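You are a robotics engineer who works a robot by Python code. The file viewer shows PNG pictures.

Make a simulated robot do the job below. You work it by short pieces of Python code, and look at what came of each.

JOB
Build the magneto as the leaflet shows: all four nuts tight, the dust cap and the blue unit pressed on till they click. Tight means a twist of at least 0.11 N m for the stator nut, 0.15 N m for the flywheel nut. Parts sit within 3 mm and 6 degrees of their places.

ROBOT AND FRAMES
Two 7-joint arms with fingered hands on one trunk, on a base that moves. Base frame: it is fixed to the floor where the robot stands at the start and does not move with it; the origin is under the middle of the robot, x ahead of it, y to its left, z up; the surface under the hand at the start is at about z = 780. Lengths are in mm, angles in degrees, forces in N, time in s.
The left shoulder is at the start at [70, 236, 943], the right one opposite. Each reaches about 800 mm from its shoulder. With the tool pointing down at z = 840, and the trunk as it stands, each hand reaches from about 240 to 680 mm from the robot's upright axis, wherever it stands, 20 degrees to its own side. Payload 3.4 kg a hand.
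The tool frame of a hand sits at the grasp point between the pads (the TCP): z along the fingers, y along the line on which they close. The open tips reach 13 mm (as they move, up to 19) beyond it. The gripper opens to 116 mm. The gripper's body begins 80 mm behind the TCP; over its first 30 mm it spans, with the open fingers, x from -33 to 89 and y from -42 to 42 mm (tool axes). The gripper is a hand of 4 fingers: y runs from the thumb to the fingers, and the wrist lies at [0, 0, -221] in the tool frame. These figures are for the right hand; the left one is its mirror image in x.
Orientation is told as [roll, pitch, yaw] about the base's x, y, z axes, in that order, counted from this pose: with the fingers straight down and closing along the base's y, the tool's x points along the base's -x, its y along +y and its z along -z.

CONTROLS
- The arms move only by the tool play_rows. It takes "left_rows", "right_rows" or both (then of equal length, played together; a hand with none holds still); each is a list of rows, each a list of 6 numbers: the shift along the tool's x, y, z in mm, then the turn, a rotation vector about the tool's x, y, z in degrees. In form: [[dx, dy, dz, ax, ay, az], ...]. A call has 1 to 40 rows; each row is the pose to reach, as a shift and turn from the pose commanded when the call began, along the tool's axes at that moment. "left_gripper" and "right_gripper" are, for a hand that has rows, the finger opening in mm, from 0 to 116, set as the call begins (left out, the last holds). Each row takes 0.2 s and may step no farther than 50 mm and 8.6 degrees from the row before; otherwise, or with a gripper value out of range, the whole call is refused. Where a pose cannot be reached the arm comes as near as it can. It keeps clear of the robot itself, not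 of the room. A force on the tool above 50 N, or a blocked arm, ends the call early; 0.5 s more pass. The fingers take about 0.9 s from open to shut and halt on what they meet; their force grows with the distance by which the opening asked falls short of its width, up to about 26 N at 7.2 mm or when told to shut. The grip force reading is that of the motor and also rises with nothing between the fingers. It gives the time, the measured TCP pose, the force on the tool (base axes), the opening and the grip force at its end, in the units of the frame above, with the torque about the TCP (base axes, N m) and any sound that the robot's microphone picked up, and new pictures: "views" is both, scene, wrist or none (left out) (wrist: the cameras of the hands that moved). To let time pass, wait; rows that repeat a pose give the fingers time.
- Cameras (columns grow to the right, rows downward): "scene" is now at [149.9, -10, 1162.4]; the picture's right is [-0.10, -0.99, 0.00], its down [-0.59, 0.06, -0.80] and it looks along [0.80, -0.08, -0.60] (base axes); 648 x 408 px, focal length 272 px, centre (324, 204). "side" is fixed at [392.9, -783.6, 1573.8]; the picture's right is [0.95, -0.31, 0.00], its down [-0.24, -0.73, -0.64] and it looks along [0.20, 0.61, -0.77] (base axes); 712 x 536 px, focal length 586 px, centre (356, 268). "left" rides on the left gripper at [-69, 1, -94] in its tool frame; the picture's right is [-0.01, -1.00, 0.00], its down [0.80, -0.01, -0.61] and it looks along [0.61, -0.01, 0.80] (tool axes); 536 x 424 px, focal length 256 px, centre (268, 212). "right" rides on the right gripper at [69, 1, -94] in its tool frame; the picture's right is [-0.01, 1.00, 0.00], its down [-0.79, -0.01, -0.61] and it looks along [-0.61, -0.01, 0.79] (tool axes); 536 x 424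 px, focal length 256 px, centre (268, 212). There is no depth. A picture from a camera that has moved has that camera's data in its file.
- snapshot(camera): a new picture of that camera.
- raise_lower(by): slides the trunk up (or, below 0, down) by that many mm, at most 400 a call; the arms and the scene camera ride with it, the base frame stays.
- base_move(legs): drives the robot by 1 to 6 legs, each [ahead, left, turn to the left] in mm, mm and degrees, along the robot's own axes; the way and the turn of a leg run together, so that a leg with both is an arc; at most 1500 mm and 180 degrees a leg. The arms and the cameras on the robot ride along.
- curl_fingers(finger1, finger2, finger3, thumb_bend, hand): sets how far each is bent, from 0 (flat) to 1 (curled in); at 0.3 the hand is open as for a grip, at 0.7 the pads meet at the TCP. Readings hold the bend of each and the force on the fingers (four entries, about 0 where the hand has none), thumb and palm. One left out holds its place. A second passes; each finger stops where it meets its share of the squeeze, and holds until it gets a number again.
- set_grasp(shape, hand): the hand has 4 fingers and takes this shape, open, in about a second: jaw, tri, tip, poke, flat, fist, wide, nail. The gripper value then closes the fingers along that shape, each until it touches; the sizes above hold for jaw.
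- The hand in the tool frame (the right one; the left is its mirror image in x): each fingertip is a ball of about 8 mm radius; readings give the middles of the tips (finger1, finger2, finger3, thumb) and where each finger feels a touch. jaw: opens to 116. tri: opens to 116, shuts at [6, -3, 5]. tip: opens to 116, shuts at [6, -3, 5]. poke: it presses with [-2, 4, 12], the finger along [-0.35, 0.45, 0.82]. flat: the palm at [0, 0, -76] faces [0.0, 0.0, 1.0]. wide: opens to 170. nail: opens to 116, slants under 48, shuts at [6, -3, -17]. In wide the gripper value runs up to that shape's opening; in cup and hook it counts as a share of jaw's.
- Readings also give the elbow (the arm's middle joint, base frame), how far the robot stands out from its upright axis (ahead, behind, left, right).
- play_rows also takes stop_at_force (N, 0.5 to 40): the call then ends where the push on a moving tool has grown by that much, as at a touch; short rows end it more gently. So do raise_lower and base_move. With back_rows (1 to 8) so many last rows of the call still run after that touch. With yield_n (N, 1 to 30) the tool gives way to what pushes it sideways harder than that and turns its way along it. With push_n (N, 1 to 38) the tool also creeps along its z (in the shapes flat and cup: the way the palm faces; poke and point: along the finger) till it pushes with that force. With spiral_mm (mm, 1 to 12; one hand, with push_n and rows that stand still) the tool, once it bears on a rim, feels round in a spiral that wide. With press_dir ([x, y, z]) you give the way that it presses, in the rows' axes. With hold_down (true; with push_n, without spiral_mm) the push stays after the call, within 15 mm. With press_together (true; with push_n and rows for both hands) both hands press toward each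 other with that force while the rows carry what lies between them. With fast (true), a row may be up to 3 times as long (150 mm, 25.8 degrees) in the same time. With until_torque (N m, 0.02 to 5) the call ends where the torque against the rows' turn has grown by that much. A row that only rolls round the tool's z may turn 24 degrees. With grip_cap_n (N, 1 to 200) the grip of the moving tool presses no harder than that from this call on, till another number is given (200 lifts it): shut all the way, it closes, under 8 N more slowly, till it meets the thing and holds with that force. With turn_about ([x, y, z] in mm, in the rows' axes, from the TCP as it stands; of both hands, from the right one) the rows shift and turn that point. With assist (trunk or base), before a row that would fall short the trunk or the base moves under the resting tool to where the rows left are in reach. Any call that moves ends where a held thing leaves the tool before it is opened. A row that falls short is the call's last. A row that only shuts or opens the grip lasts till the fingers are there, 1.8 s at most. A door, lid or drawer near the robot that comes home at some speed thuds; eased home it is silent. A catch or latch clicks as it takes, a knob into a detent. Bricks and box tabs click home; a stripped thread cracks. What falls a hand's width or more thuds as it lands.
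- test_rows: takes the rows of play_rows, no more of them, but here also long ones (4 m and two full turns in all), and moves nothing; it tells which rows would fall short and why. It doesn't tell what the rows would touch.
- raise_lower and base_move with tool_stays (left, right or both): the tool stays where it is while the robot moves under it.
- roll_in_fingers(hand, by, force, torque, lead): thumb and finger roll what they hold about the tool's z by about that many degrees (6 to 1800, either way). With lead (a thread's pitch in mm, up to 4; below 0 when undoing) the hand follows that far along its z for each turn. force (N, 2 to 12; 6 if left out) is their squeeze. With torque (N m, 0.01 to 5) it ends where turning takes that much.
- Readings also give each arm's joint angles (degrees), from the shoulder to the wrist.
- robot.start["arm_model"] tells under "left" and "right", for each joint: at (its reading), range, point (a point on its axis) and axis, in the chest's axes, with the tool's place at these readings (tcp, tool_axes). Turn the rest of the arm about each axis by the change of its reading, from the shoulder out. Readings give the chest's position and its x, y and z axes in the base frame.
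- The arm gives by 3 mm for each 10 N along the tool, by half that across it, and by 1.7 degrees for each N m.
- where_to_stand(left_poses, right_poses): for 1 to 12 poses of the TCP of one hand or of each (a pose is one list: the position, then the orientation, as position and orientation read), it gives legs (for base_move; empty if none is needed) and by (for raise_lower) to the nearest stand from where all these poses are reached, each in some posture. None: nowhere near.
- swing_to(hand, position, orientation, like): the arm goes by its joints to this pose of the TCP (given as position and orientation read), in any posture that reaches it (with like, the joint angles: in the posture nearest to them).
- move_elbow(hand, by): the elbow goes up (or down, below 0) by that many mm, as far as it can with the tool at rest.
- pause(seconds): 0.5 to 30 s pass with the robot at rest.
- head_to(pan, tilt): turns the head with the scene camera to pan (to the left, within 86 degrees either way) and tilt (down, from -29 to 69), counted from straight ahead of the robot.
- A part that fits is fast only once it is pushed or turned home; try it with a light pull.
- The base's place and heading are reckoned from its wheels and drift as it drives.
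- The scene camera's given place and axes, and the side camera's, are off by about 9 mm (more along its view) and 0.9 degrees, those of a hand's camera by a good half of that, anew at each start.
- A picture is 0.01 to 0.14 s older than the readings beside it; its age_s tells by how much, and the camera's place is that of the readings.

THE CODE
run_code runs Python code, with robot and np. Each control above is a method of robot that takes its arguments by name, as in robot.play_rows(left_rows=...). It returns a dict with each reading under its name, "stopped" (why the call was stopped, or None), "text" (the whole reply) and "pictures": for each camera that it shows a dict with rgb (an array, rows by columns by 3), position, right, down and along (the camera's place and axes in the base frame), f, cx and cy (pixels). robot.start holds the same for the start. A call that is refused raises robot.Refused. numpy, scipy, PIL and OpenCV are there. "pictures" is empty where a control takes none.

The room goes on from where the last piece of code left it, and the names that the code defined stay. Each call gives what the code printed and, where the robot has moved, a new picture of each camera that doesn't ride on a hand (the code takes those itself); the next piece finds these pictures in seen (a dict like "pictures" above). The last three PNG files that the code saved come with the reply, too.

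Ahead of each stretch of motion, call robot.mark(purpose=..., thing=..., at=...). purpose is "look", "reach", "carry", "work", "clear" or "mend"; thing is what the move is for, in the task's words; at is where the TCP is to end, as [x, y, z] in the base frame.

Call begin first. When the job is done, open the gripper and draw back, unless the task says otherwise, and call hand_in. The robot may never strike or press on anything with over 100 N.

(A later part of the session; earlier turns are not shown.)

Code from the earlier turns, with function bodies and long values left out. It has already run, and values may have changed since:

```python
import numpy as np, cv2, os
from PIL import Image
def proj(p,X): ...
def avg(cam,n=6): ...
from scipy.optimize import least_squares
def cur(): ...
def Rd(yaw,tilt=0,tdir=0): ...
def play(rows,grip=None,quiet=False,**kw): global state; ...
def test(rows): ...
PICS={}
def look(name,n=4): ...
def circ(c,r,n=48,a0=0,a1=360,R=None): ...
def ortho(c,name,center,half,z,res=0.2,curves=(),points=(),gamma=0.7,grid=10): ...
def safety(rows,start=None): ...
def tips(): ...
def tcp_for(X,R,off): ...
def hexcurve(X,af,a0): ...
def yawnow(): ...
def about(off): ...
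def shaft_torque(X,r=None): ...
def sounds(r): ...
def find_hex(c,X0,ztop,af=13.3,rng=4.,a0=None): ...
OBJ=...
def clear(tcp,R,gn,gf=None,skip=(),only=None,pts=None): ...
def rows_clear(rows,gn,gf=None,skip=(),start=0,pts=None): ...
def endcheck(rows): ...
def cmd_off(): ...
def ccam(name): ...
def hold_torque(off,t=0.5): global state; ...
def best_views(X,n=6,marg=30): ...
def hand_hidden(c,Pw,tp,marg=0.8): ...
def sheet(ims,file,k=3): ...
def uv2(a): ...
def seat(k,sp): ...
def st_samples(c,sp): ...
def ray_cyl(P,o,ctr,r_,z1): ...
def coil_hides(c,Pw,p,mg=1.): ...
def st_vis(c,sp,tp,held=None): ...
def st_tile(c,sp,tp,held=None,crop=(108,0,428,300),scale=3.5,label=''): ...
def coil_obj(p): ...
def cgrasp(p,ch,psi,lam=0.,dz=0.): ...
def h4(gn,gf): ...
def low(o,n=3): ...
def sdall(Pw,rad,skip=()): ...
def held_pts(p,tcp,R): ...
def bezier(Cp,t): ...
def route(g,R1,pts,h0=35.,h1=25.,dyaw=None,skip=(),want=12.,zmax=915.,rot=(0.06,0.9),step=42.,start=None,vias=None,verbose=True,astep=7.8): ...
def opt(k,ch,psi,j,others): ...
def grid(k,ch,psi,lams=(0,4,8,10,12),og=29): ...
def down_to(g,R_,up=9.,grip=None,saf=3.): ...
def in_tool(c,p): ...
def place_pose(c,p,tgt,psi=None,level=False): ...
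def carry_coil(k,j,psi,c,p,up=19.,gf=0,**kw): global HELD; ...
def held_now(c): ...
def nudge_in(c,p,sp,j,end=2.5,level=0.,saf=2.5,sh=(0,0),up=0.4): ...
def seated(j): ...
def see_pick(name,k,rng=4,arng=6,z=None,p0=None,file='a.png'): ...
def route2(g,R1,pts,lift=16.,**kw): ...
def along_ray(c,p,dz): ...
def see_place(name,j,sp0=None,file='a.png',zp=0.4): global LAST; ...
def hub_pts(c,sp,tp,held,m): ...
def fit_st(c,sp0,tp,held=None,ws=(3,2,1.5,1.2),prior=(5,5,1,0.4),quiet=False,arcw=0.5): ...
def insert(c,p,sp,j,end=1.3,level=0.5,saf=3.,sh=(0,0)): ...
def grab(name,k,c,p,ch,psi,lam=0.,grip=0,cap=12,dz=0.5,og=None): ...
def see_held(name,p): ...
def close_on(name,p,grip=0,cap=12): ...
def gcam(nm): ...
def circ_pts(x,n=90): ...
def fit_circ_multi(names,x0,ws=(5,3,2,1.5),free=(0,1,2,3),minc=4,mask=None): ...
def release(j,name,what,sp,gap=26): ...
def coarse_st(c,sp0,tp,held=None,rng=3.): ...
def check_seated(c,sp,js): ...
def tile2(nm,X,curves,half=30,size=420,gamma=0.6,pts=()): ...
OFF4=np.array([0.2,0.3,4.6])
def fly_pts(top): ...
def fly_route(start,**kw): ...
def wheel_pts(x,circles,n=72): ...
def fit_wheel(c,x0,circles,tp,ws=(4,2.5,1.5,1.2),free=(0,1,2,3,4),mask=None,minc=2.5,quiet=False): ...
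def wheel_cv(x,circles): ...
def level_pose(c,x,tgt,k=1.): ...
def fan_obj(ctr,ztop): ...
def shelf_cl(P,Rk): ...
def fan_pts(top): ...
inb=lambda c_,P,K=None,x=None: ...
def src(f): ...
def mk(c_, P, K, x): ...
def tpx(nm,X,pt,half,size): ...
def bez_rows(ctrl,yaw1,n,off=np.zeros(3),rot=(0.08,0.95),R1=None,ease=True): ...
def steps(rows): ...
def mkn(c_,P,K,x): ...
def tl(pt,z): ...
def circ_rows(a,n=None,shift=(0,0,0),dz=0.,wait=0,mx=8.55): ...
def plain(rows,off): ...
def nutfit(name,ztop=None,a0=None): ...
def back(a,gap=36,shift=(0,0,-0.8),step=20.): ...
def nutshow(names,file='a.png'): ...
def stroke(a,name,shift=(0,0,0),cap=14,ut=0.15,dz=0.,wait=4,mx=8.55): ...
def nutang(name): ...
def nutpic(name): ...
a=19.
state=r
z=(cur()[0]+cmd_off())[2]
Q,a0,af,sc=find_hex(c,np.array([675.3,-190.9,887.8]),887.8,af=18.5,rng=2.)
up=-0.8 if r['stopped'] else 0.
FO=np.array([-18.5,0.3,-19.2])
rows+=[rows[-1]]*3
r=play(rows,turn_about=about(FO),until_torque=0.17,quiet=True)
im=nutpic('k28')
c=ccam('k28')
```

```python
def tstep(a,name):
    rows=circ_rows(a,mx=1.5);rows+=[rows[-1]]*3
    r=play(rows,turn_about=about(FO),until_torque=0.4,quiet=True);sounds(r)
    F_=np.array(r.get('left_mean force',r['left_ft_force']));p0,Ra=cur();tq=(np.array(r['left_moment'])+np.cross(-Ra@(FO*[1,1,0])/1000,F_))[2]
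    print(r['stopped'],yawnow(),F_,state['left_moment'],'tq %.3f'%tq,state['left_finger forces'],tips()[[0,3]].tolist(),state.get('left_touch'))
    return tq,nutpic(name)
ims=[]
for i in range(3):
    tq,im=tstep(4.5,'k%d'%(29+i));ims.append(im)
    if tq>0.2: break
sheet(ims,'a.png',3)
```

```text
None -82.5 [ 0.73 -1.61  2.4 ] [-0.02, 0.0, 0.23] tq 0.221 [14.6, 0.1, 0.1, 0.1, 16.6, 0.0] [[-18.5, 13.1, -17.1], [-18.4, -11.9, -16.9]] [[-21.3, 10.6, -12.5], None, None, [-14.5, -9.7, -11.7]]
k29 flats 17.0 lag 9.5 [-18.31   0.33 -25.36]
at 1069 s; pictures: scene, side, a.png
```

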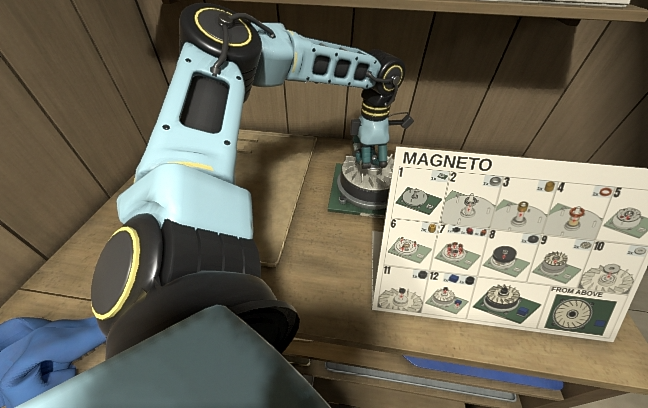

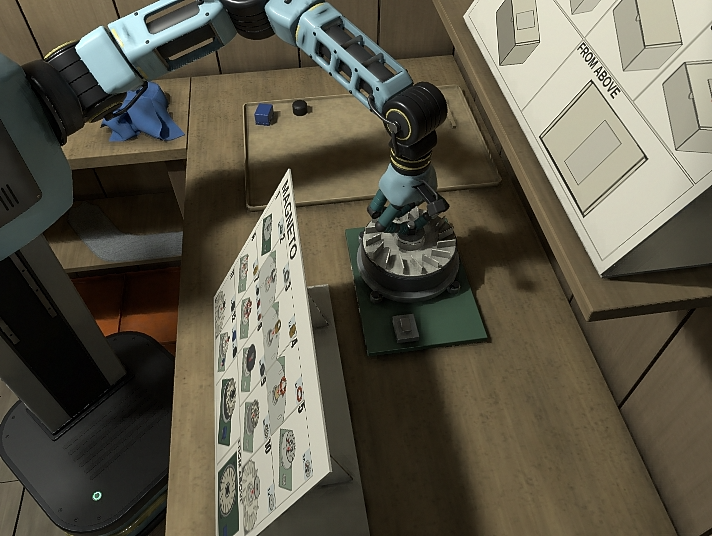

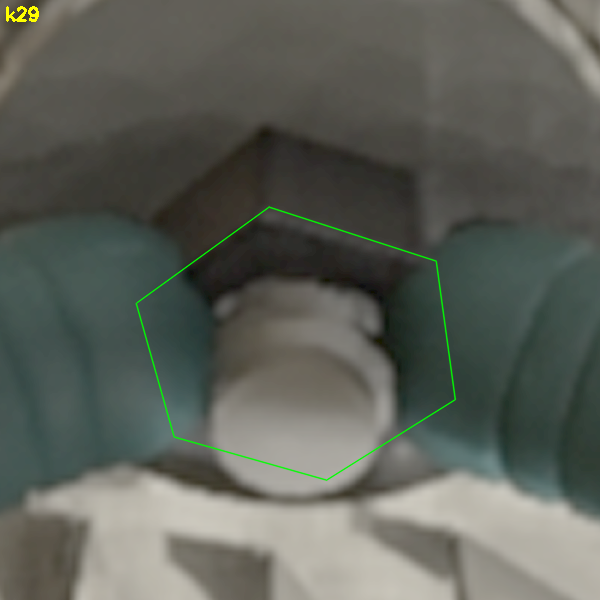

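```python
tq,im2=tstep(2.5,'k30')
hold_torque(FO*np.array([1,1,0]),0.5)
c=ccam('k30');c2=ccam('k29')
sheet([ortho(gcam(nm),None,[675.4,-190.9],18,887.8,res=0.06,gamma=0.45,grid=0,curves=[hexcurve([675.4,-190.9,887.8],18.8,20)]) for nm in ('k23','k26','k27','k28','k29','k30')],'a.png',3)
```

```text
None -85.1 [ 0.87 -2.18  2.79] [-0.03, 0.0, 0.25] tq 0.238 [15.3, 0.0, 0.0, 0.1, 17.4, 0.0] [[-18.5, 13.1, -17.1], [-18.4, -11.9, -16.9]] [[-20.0, 11.0, -10.5], None, None, [-14.9, -9.0, -10.9]]
k30 flats 17.0 lag 12.099999999999994 [-17.75   0.23 -25.35]
torque 0.227 [ 1.48 -2.37  3.36] [-0.06, 0.0, 0.25] [15.2, 0.0, 0.1, 0.1, 17.4, 0.0] [[-20.1, 11.1, -11.5], None, None, [-14.4, -10.0, -11.1]]
at 1071 s; pictures: scene, side, a.png
```

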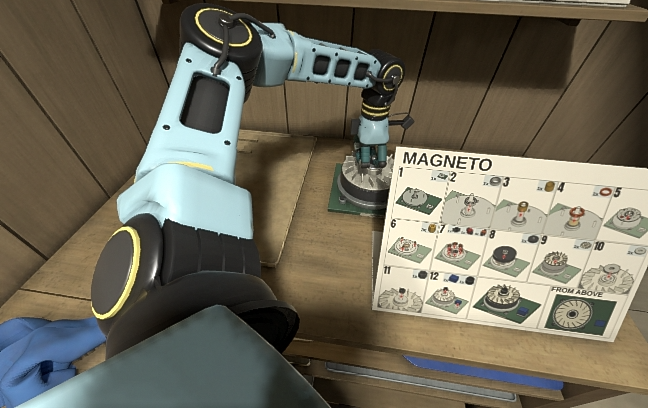

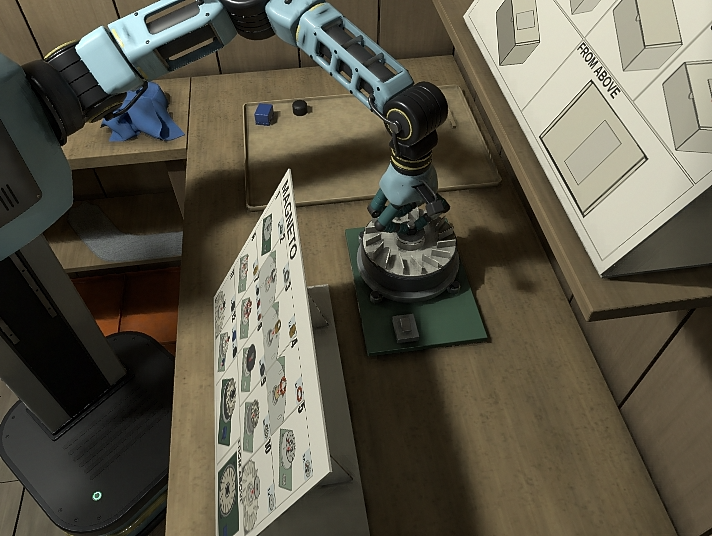

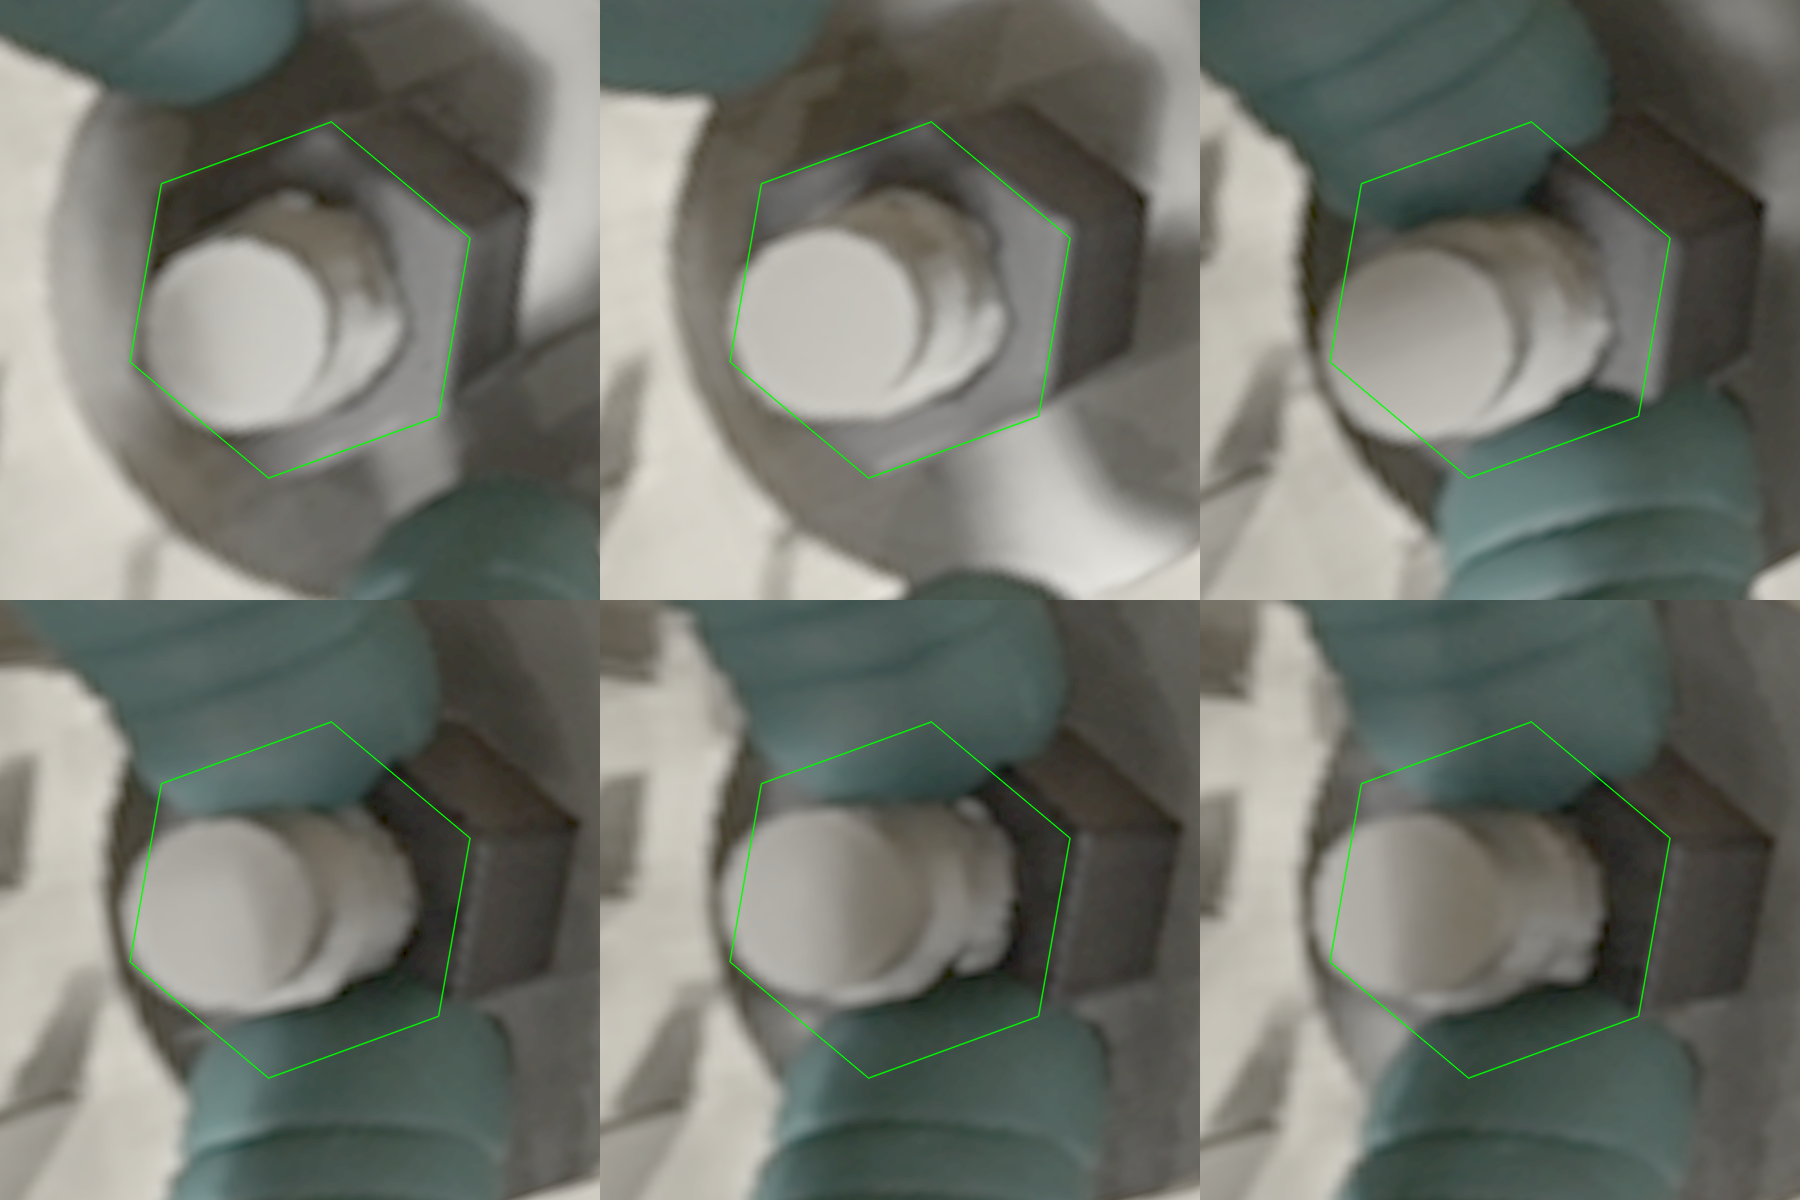

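```python
robot.mark(purpose='clear',thing='flywheel nut',at=[673.,-172.,905.])
r=play([[0,0,0,0,0,0]]*2+[[0,0,-1.5,0,0,0],[0,0,-3,0,0,0]],grip=32,quiet=True);sounds(r);print(r['stopped'],cur()[0]+cmd_off(),state['left_ft_force'],state['left_finger forces'],tips().tolist())
look('k31',4);c=ccam('k31');print(find_hex(c,np.array([675.3,-190.9,887.8]),887.8,af=18.5,rng=2.))
Xc=np.array([612,312,800.]);Xb=np.array([535,310,800.])
bv=best_views(Xc,8,marg=20);print(bv)
sheet([tile2(k,Xc,[],half=36,size=400,gamma=0.45) for _,k,_,_ in bv[:8]],'a.png',4)
bv2=best_views(Xb,8,marg=20);print(bv2)
sheet([tile2(k,Xb,[],half=40,size=400,gamma=0.45) for _,k,_,_ in bv2[:8]],'b.png',4)
sc=avg('scene',10)
Image.fromarray(cv2.resize(sc['rgb'][262:345,372:625],None,fx=6,fy=6,interpolation=cv2.INTER_CUBIC)).save('c.png')
```

```text
None [ 673.66 -172.98  872.83] [0.4, 0.6, -1.0] [0.0, 0.0, 0.0, 0.0, 0.0, 0.1] [[-19.0, 24.3, -17.5], [19.0, 23.6, -18.4], [19.2, -23.9, -17.7], [-19.2, -23.9, -16.1]]
(array([ 675.4, -190.2,  887.8]), np.float64(17.0), np.float64(19.4), np.float64(1.7854862109877356))
[(150, 'G', 185, 289), (152, 'F', 187, 287), (160, 'E', 190, 275), (166, 'f3', 34, 223), (167, 'f2', 38, 224), (180, 'c1c', 332, 322), (181, 'c1b', 331, 322), (188, 'f1', 62, 203)]
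[(195, 'G', 175, 349), (196, 'F', 177, 347), (204, 'E', 180, 335), (204, 'f3', 97, 303), (205, 'f2', 99, 303), (219, 'c1c', 370, 361), (220, 'c1b', 370, 361), (225, 'f1', 113, 278)]
at 1073 s; pictures: scene, side, a.png, b.png, c.png
```

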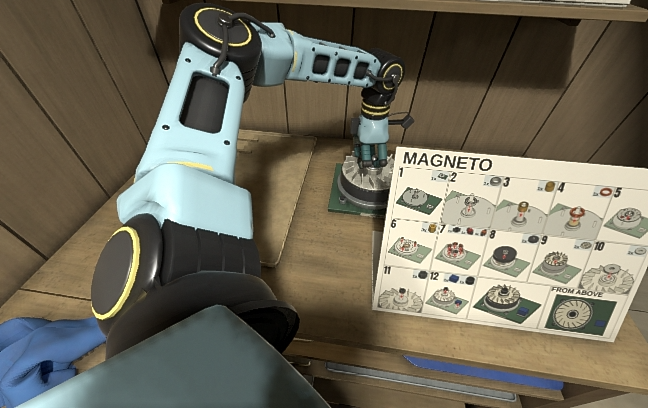

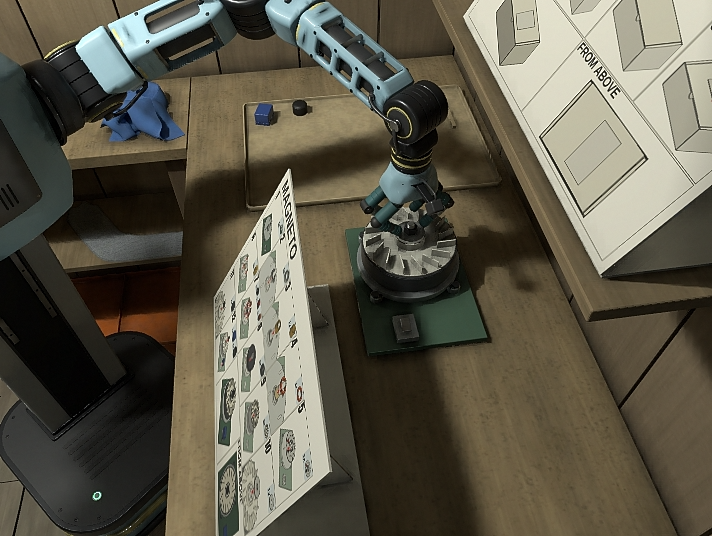

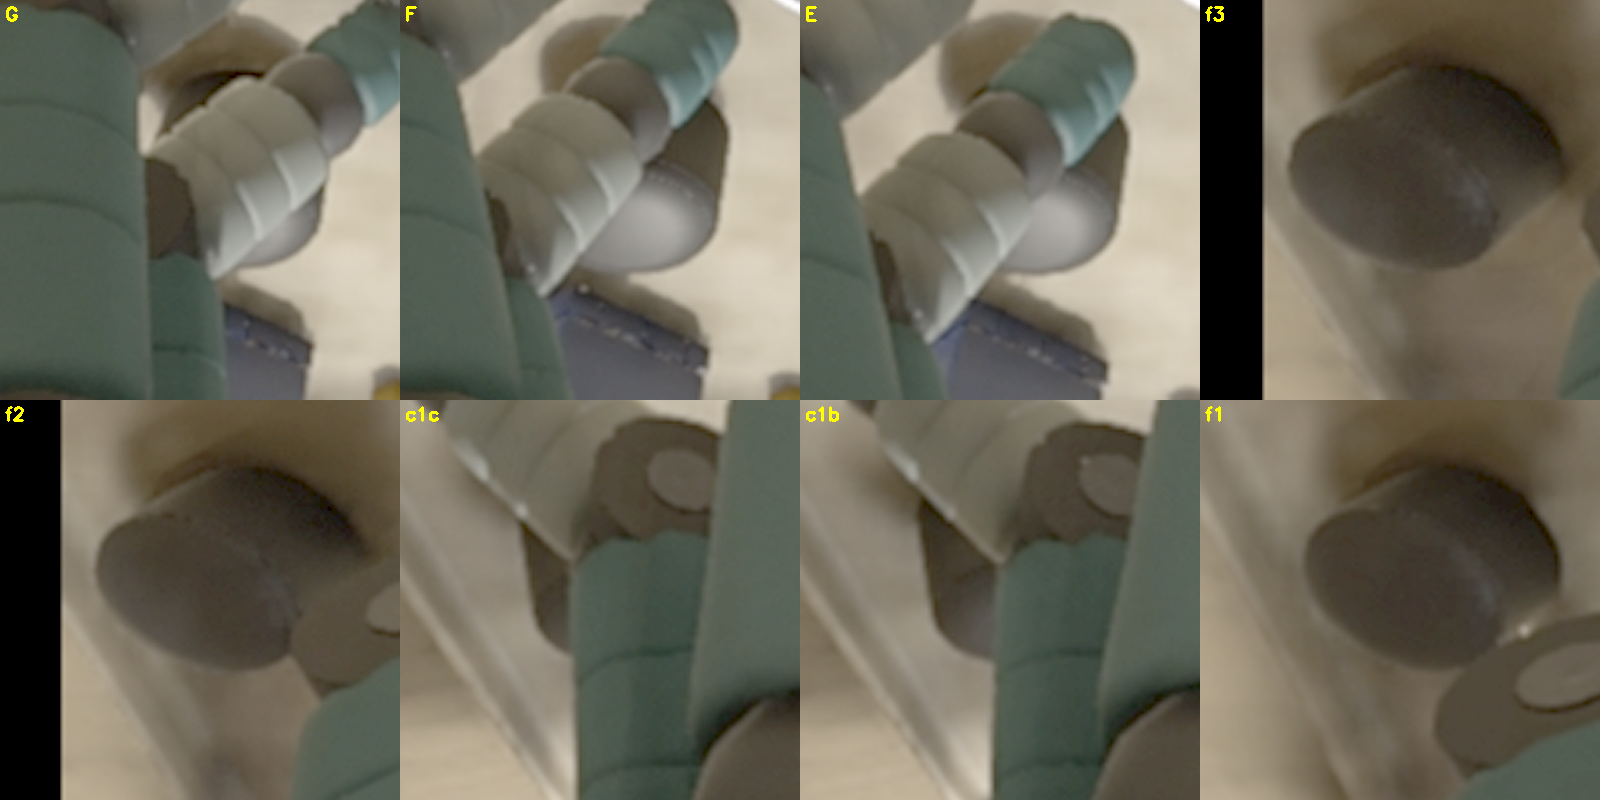

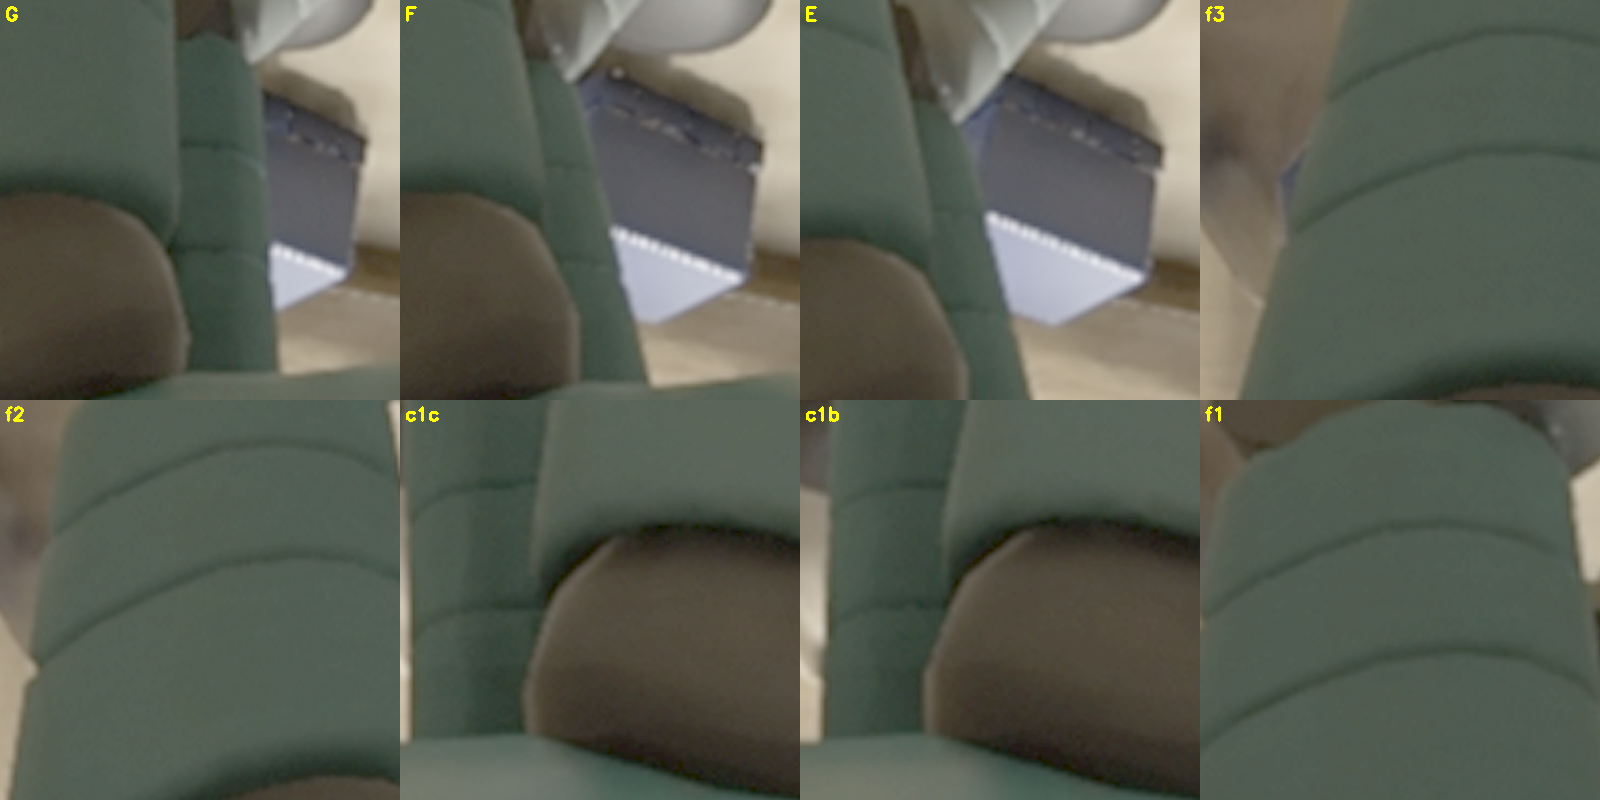

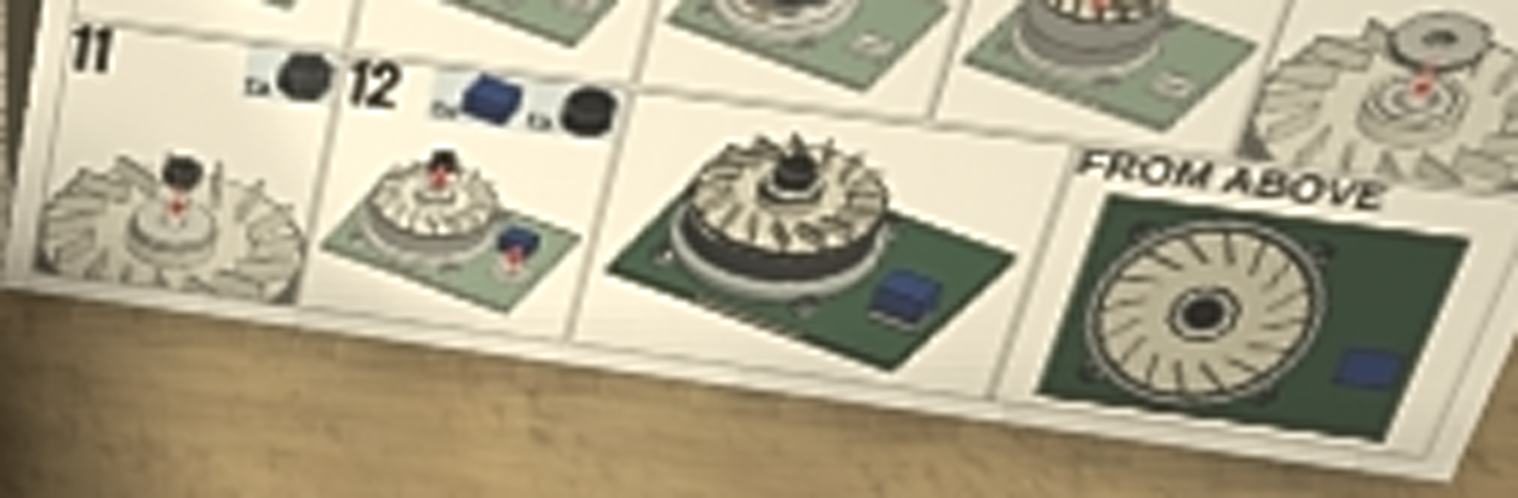

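```python
def free_views(X,n=8,rad=18,marg=25,maxd=420):
    out=[]
    for d,k,u,v in best_views(X,400,marg):
        if d>maxd: break
        c_=gcam(k);tp=PICS[k].get('tips')
        if tp is None: continue
        P_=np.array([X+np.array([rad*np.cos(a),rad*np.sin(a),h]) for a in np.linspace(0,6.28,8,endpoint=False) for h in (-10,10)])
        if hand_hidden(c_,P_,tp,2.).mean()<0.1 and proj(c_,P_)[:,1].max()<388:
            if all(np.linalg.norm(c_['position']-gcam(o[1])['position'])>25 for o in out): out.append((d,k))
    return out[:n]
fc=free_views(Xc);fb=free_views(Xb,rad=24);Xs=np.array([612,-325,800.]);fs=free_views(Xs,rad=24)
print(fc,fb,fs)
sheet([tile2(k,Xc,[],half=36,size=400,gamma=0.45) for _,k in fc],'a.png',4)
sheet([tile2(k,Xb,[],half=42,size=400,gamma=0.45) for _,k in fb],'b.png',4)
sheet([tile2(k,Xs,[],half=42,size=400,gamma=0.45) for _,k in fs],'c.png',4)
```

```text
[(166, 'f3')] [(318, 'c4b'), (337, 'c4a')] [(109, 'R29'), (130, 'c3d'), (150, 'R0'), (152, 'W15a'), (153, 'k12'), (153, 'k18'), (156, 'ST13'), (171, 'c6d')]
at 1073 s; pictures: a.png, b.png, c.png
```

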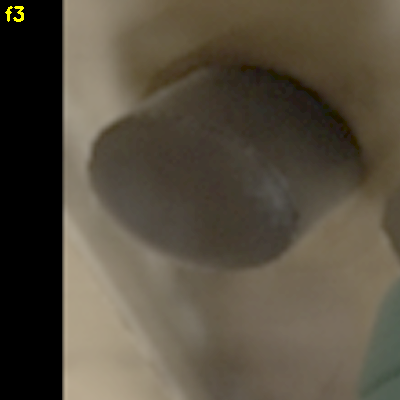

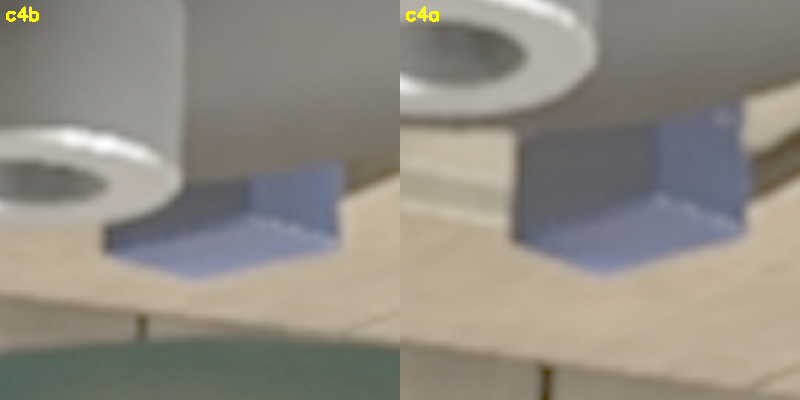

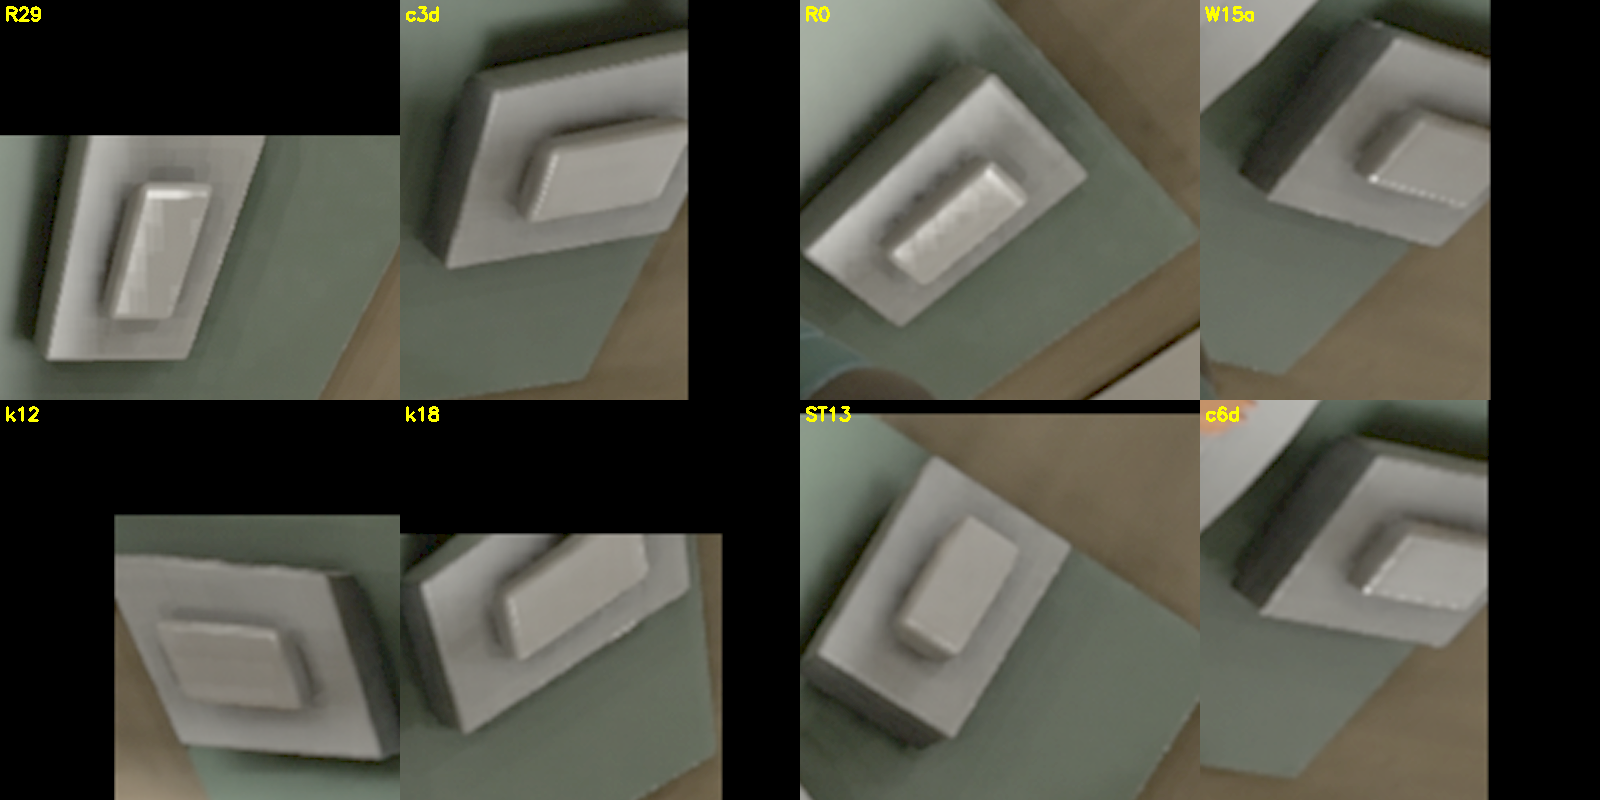

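```python
def rectc(x):  # cx,cy,z,yaw,L,W
    u=uv2(x[3]);v=uv2(x[3]+90);o=np.array(x[:3])
    return np.array([o+a*x[4]/2*u+b*x[5]/2*v for a,b in ((1,1),(-1,1),(-1,-1),(1,-1))])
def fit_rect(obs_,x0):
    x_=np.array(x0,float)
    for it in range(3):
        idx=[np.argmin(np.linalg.norm(proj(c_,rectc(x_))-[u,v],axis=1)) for c_,u,v in obs_]
        so=least_squares(lambda y:np.concatenate([proj(c_,rectc(y)[i])-[u,v] for (c_,u,v),i in zip(obs_,idx)]),x_,loss='soft_l1');x_=so.x
    print(x_.round(1),np.abs(so.fun).mean().round(2));return x_
def ob_(nm,X,pts,half,size): return [(gcam(nm),*tpx(nm,X,p,half,size)) for p in pts]
pad=ob_('R0',Xs,[(192,72),(286,175),(101,326),(5,252)],42,400)+ob_('ST13',Xs,[(134,57),(270,143),(153,338),(17,255)],42,400)+ob_('k12',Xs,[(328,174),(383,358),(183,344)],42,400)+ob_('c3d',Xs,[(95,92),(49,268),(268,228)],42,400)+ob_('R29',Xs,[(47,360),(187,359)],42,400)
c6=gcam('w6');pad+=[(c6,u/2,v/2) for u,v in ((820,265),(943,245),(922,327),(808,343))]
PAD=fit_rect(pad,[612,-328,805,-100,50,40])
boss=ob_('R0',Xs,[(190,163),(226,200),(125,284),(90,255)],42,400)+ob_('ST13',Xs,[(168,116),(219,148),(152,250),(102,218)],42,400)+ob_('k12',Xs,[(276,232),(301,308),(183,297),(158,222)],42,400)+ob_('R29',Xs,[(146,186),(210,186),(171,317),(114,317)],42,400)
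BOSS=fit_rect(boss,[*PAD[:2],PAD[2]+5,PAD[3],26,16])
names=['k1','U2','Y0','Y1','E','F','c4a','w1']
sheet([tile2(k,Xb,[],half=42,size=400,gamma=0.45) for k in names],'b.png',4)
sheet([tile2(k,PAD[:3],[rectc(PAD),rectc(BOSS)],half=42,size=400,gamma=0.45) for k in ('R0','ST13','k12','w6','c6d','c3d')],'c.png',3)
```

```text
[ 624.  -317.7  804.6  -99.2   43.7   33.5] 0.8
[ 624.  -317.9  810.5  -99.7   22.9   12.6] 0.86
at 1073 s; pictures: b.png, c.png
```

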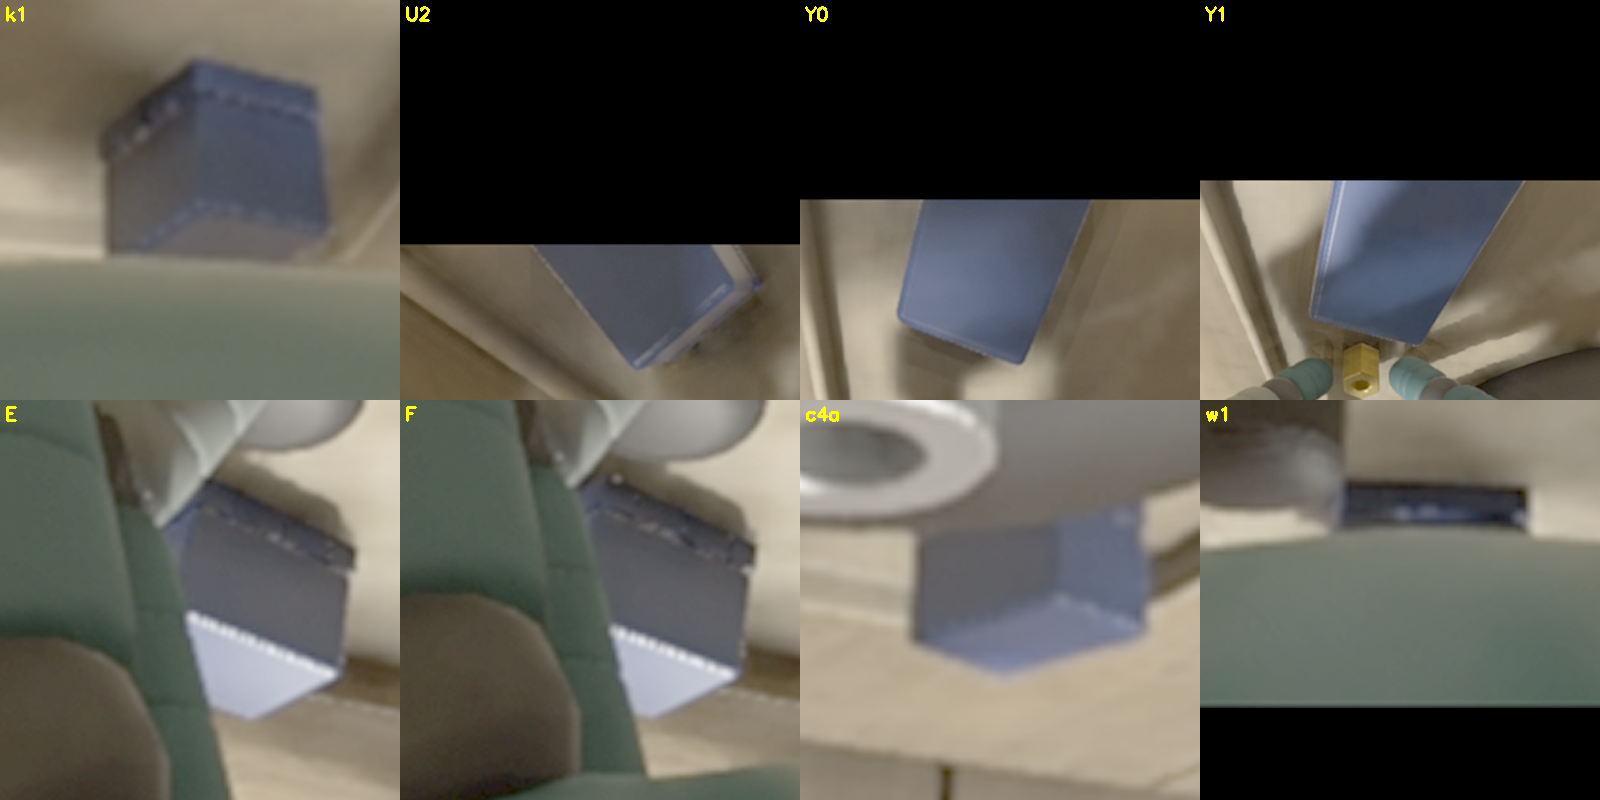

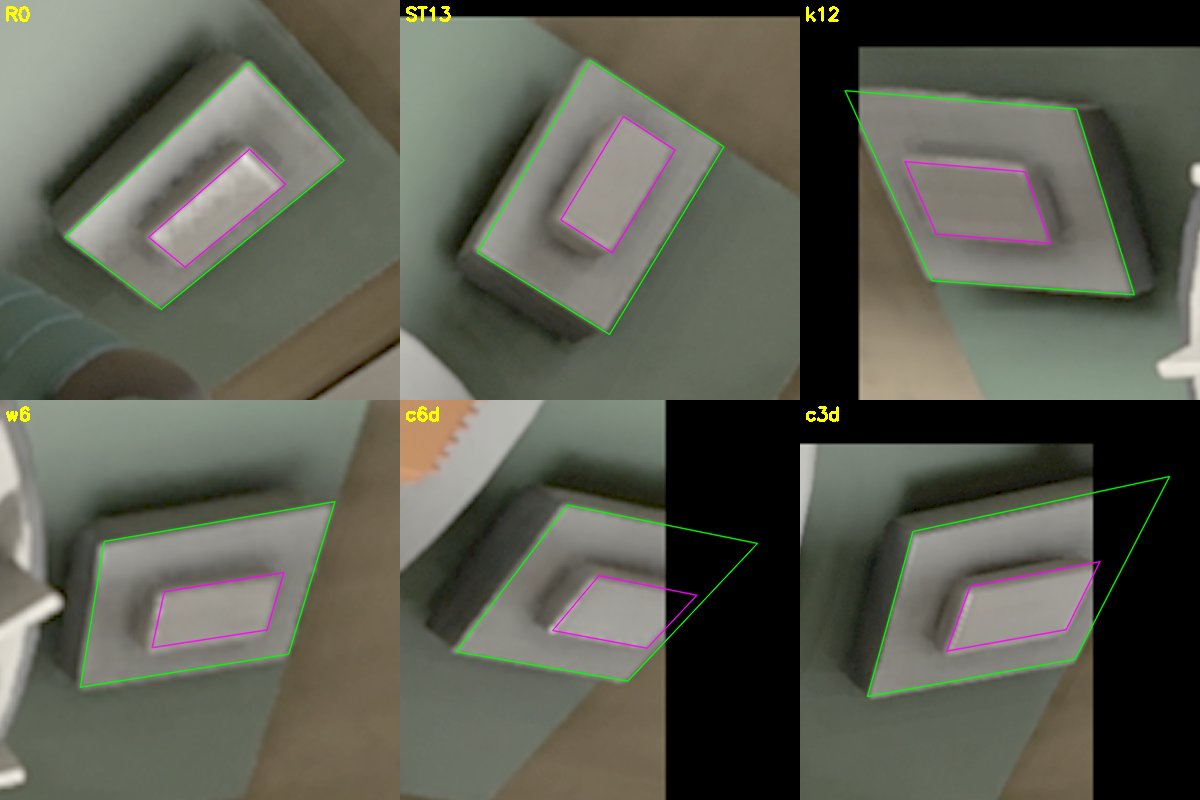

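```python
top=ob_('k1',Xb,[(200,203),(330,230)],42,400)+ob_('E',Xb,[(340,273),(252,320)],42,400)+ob_('c4a',Xb,[(262,200),(345,231),(205,278),(115,241)],42,400)+ob_('Y0',Xb,[(98,321),(223,364)],42,400)+ob_('Y1',Xb,[(110,316),(222,345)],42,400)
BT=fit_rect(top,[535,310,815,60,40,30])
bot=ob_('k1',Xb,[(198,60),(316,89),(101,133)],42,400)+ob_('E',Xb,[(355,150),(205,78)],42,400)+ob_('w1',Xb,[(142,82),(327,90)],42,400)
BB=fit_rect(bot,[*BT[:2],784,BT[3],BT[4]+2,BT[5]+2])
sheet([tile2(k,Xb,[rectc(BT),rectc(BB)],half=42,size=400,gamma=0.45) for k in names],'b.png',4)
# cap: silhouette points
def fit_cyl(obs_,x0):
    def f(y):
        out=[]
        for c_,u,v in obs_:
            P_=np.vstack([circ([y[0],y[1],y[2]],y[3],72),circ([y[0],y[1],783.7],y[4],72)]);q=proj(c_,P_).astype(np.float32)
            out.append(cv2.pointPolygonTest(cv2.convexHull(q*20),(float(u*20),float(v*20)),True)/20)
        return out
    so=least_squares(f,x0,diff_step=None,x_scale=1,method='trf',loss='soft_l1',jac=lambda y:np.array([(np.array(f(y+0.1*e))-np.array(f(y-0.1*e)))/0.2 for e in np.eye(5)]).T);print(so.x.round(1),np.abs(so.fun).mean());return so.x
cp=ob_('f3',Xc,[(90,170),(120,117),(150,240),(220,268),(275,258),(330,207),(362,165),(320,98),(240,65),(170,92)],36,400)+ob_('f1',Xc,[(105,165),(130,118),(160,238),(220,267),(360,165),(325,95),(250,63),(175,92)],36,400)+ob_('F',Xc,[(240,272),(300,250),(320,200),(329,135)],36,400)
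ck=gcam('k1');cp+=[(ck,u/2,v/2) for u,v in ((405,758),(433,777),(460,755),(461,730),(436,717),(409,730))]
CP=fit_cyl(cp,np.array([612,312,805,17.,17.5]))
sheet([tile2(k,Xc,[circ(CP[:3],CP[3]),circ([*CP[:2],783.7],CP[4])],half=36,size=400,gamma=0.45) for k in ('f3','f1','F','k1','w1','c4a')],'a.png',3)
```

```text
[532.  301.7 810.9  62.2  35.3  30.1] 1.01
[532.9 304.5 784.9  61.6  40.   30. ] 0.33
[615.  306.8 804.8  15.7  15.3] 0.7001852416879595
at 1073 s; pictures: b.png, a.png
```

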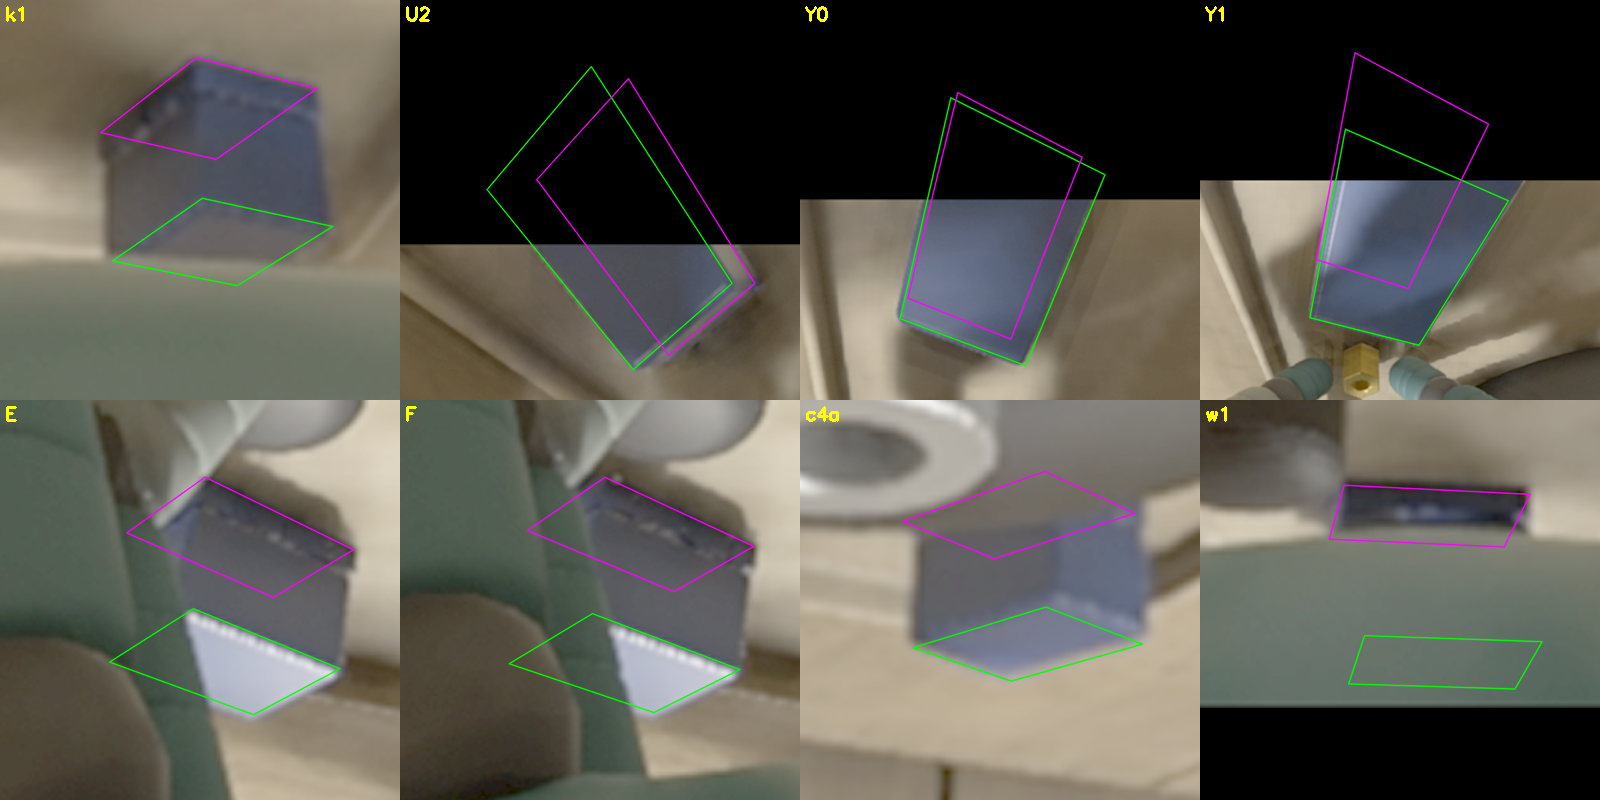

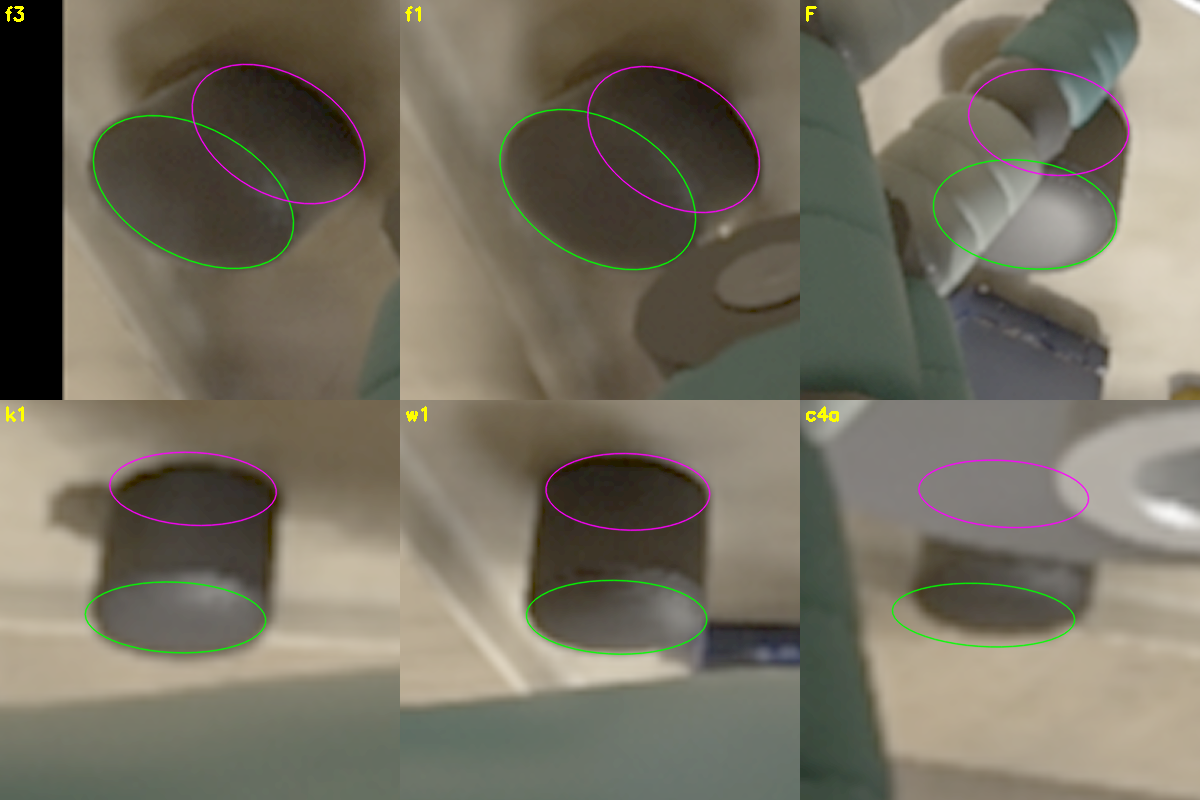

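```python
OBJ['cap']=[('cyl',(615,306.8),15.8,783,805)]
OBJ['blue']=[('box',np.array([532.8,304.]),62.,(20,15),783,811)]
OBJ['shaft'].append(('cyl',np.array([676.2,-191.2]),11,780,888))
print(OFF4)
XC=np.array([615,306.8,796.5]);R1=Rd(-90);g=tcp_for(XC+[0,0,32],R1,OFF4)
hp,_=h4(32,32);hp=hp.copy();hp[:,2]-=18
p0=cur()[0]+cmd_off()
rows=bez_rows([p0+[0,0,45],p0+[0,10,50],[640,60,905],[g[0]+3,g[1]-25,880],g],-90-yawnow(),15)
print(steps(rows),safety(rows),test(rows),endcheck(rows),rows_clear(rows,15,0,pts=(hp,np.zeros(len(hp),int)),start=0))
p0,Ra=cur();print([(p0+Ra@np.array(r_[:3])).round(0).tolist() for r_ in rows])
for gap in (28,34,40): print(gap,low(clear(tcp_for(XC,R1,OFF4),R1,gap,gap,pts=h4(gap,gap)),4))
print(low(clear(g,R1,116,116,pts=h4(116,116)),4))
```

```text
[0.2 0.3 4.6]
(np.float64(39.5), np.float64(0.4)) (27, 80) every row is in reach [ 0.   0.5 -1.7] (9.9, 'shaft', 0, 0)
[[675.0, -172.0, 888.0], [672.0, -150.0, 905.0], [667.0, -111.0, 909.0], [662.0, -72.0, 909.0], [656.0, -32.0, 906.0], [651.0, 7.0, 903.0], [647.0, 46.0, 899.0], [642.0, 85.0, 895.0], [637.0, 123.0, 889.0], [632.0, 162.0, 883.0], [628.0, 201.0, 876.0], [623.0, 239.0, 866.0], [619.0, 276.0, 854.0], [617.0, 298.0, 841.0], [616.0, 306.0, 833.0]]
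28 [(2.6, 'floor', 0), (4.9, 'cap', 1), (6.5, 'rim', 1), (16.5, 'blue', 2)]
34 [(2.2, 'floor', 0), (5.9, 'rim', 1), (7.2, 'cap', 1), (15.2, 'blue', 2)]
40 [(1.9, 'floor', 0), (5.4, 'rim', 1), (9.7, 'cap', 1), (13.7, 'blue', 2)]
[(10.7, 'blue', 2), (27.6, 'rim', 1), (37.1, 'floor', 0), (49.6, 'cap', 1)]
at 1073 s; pictures: scene, side
```

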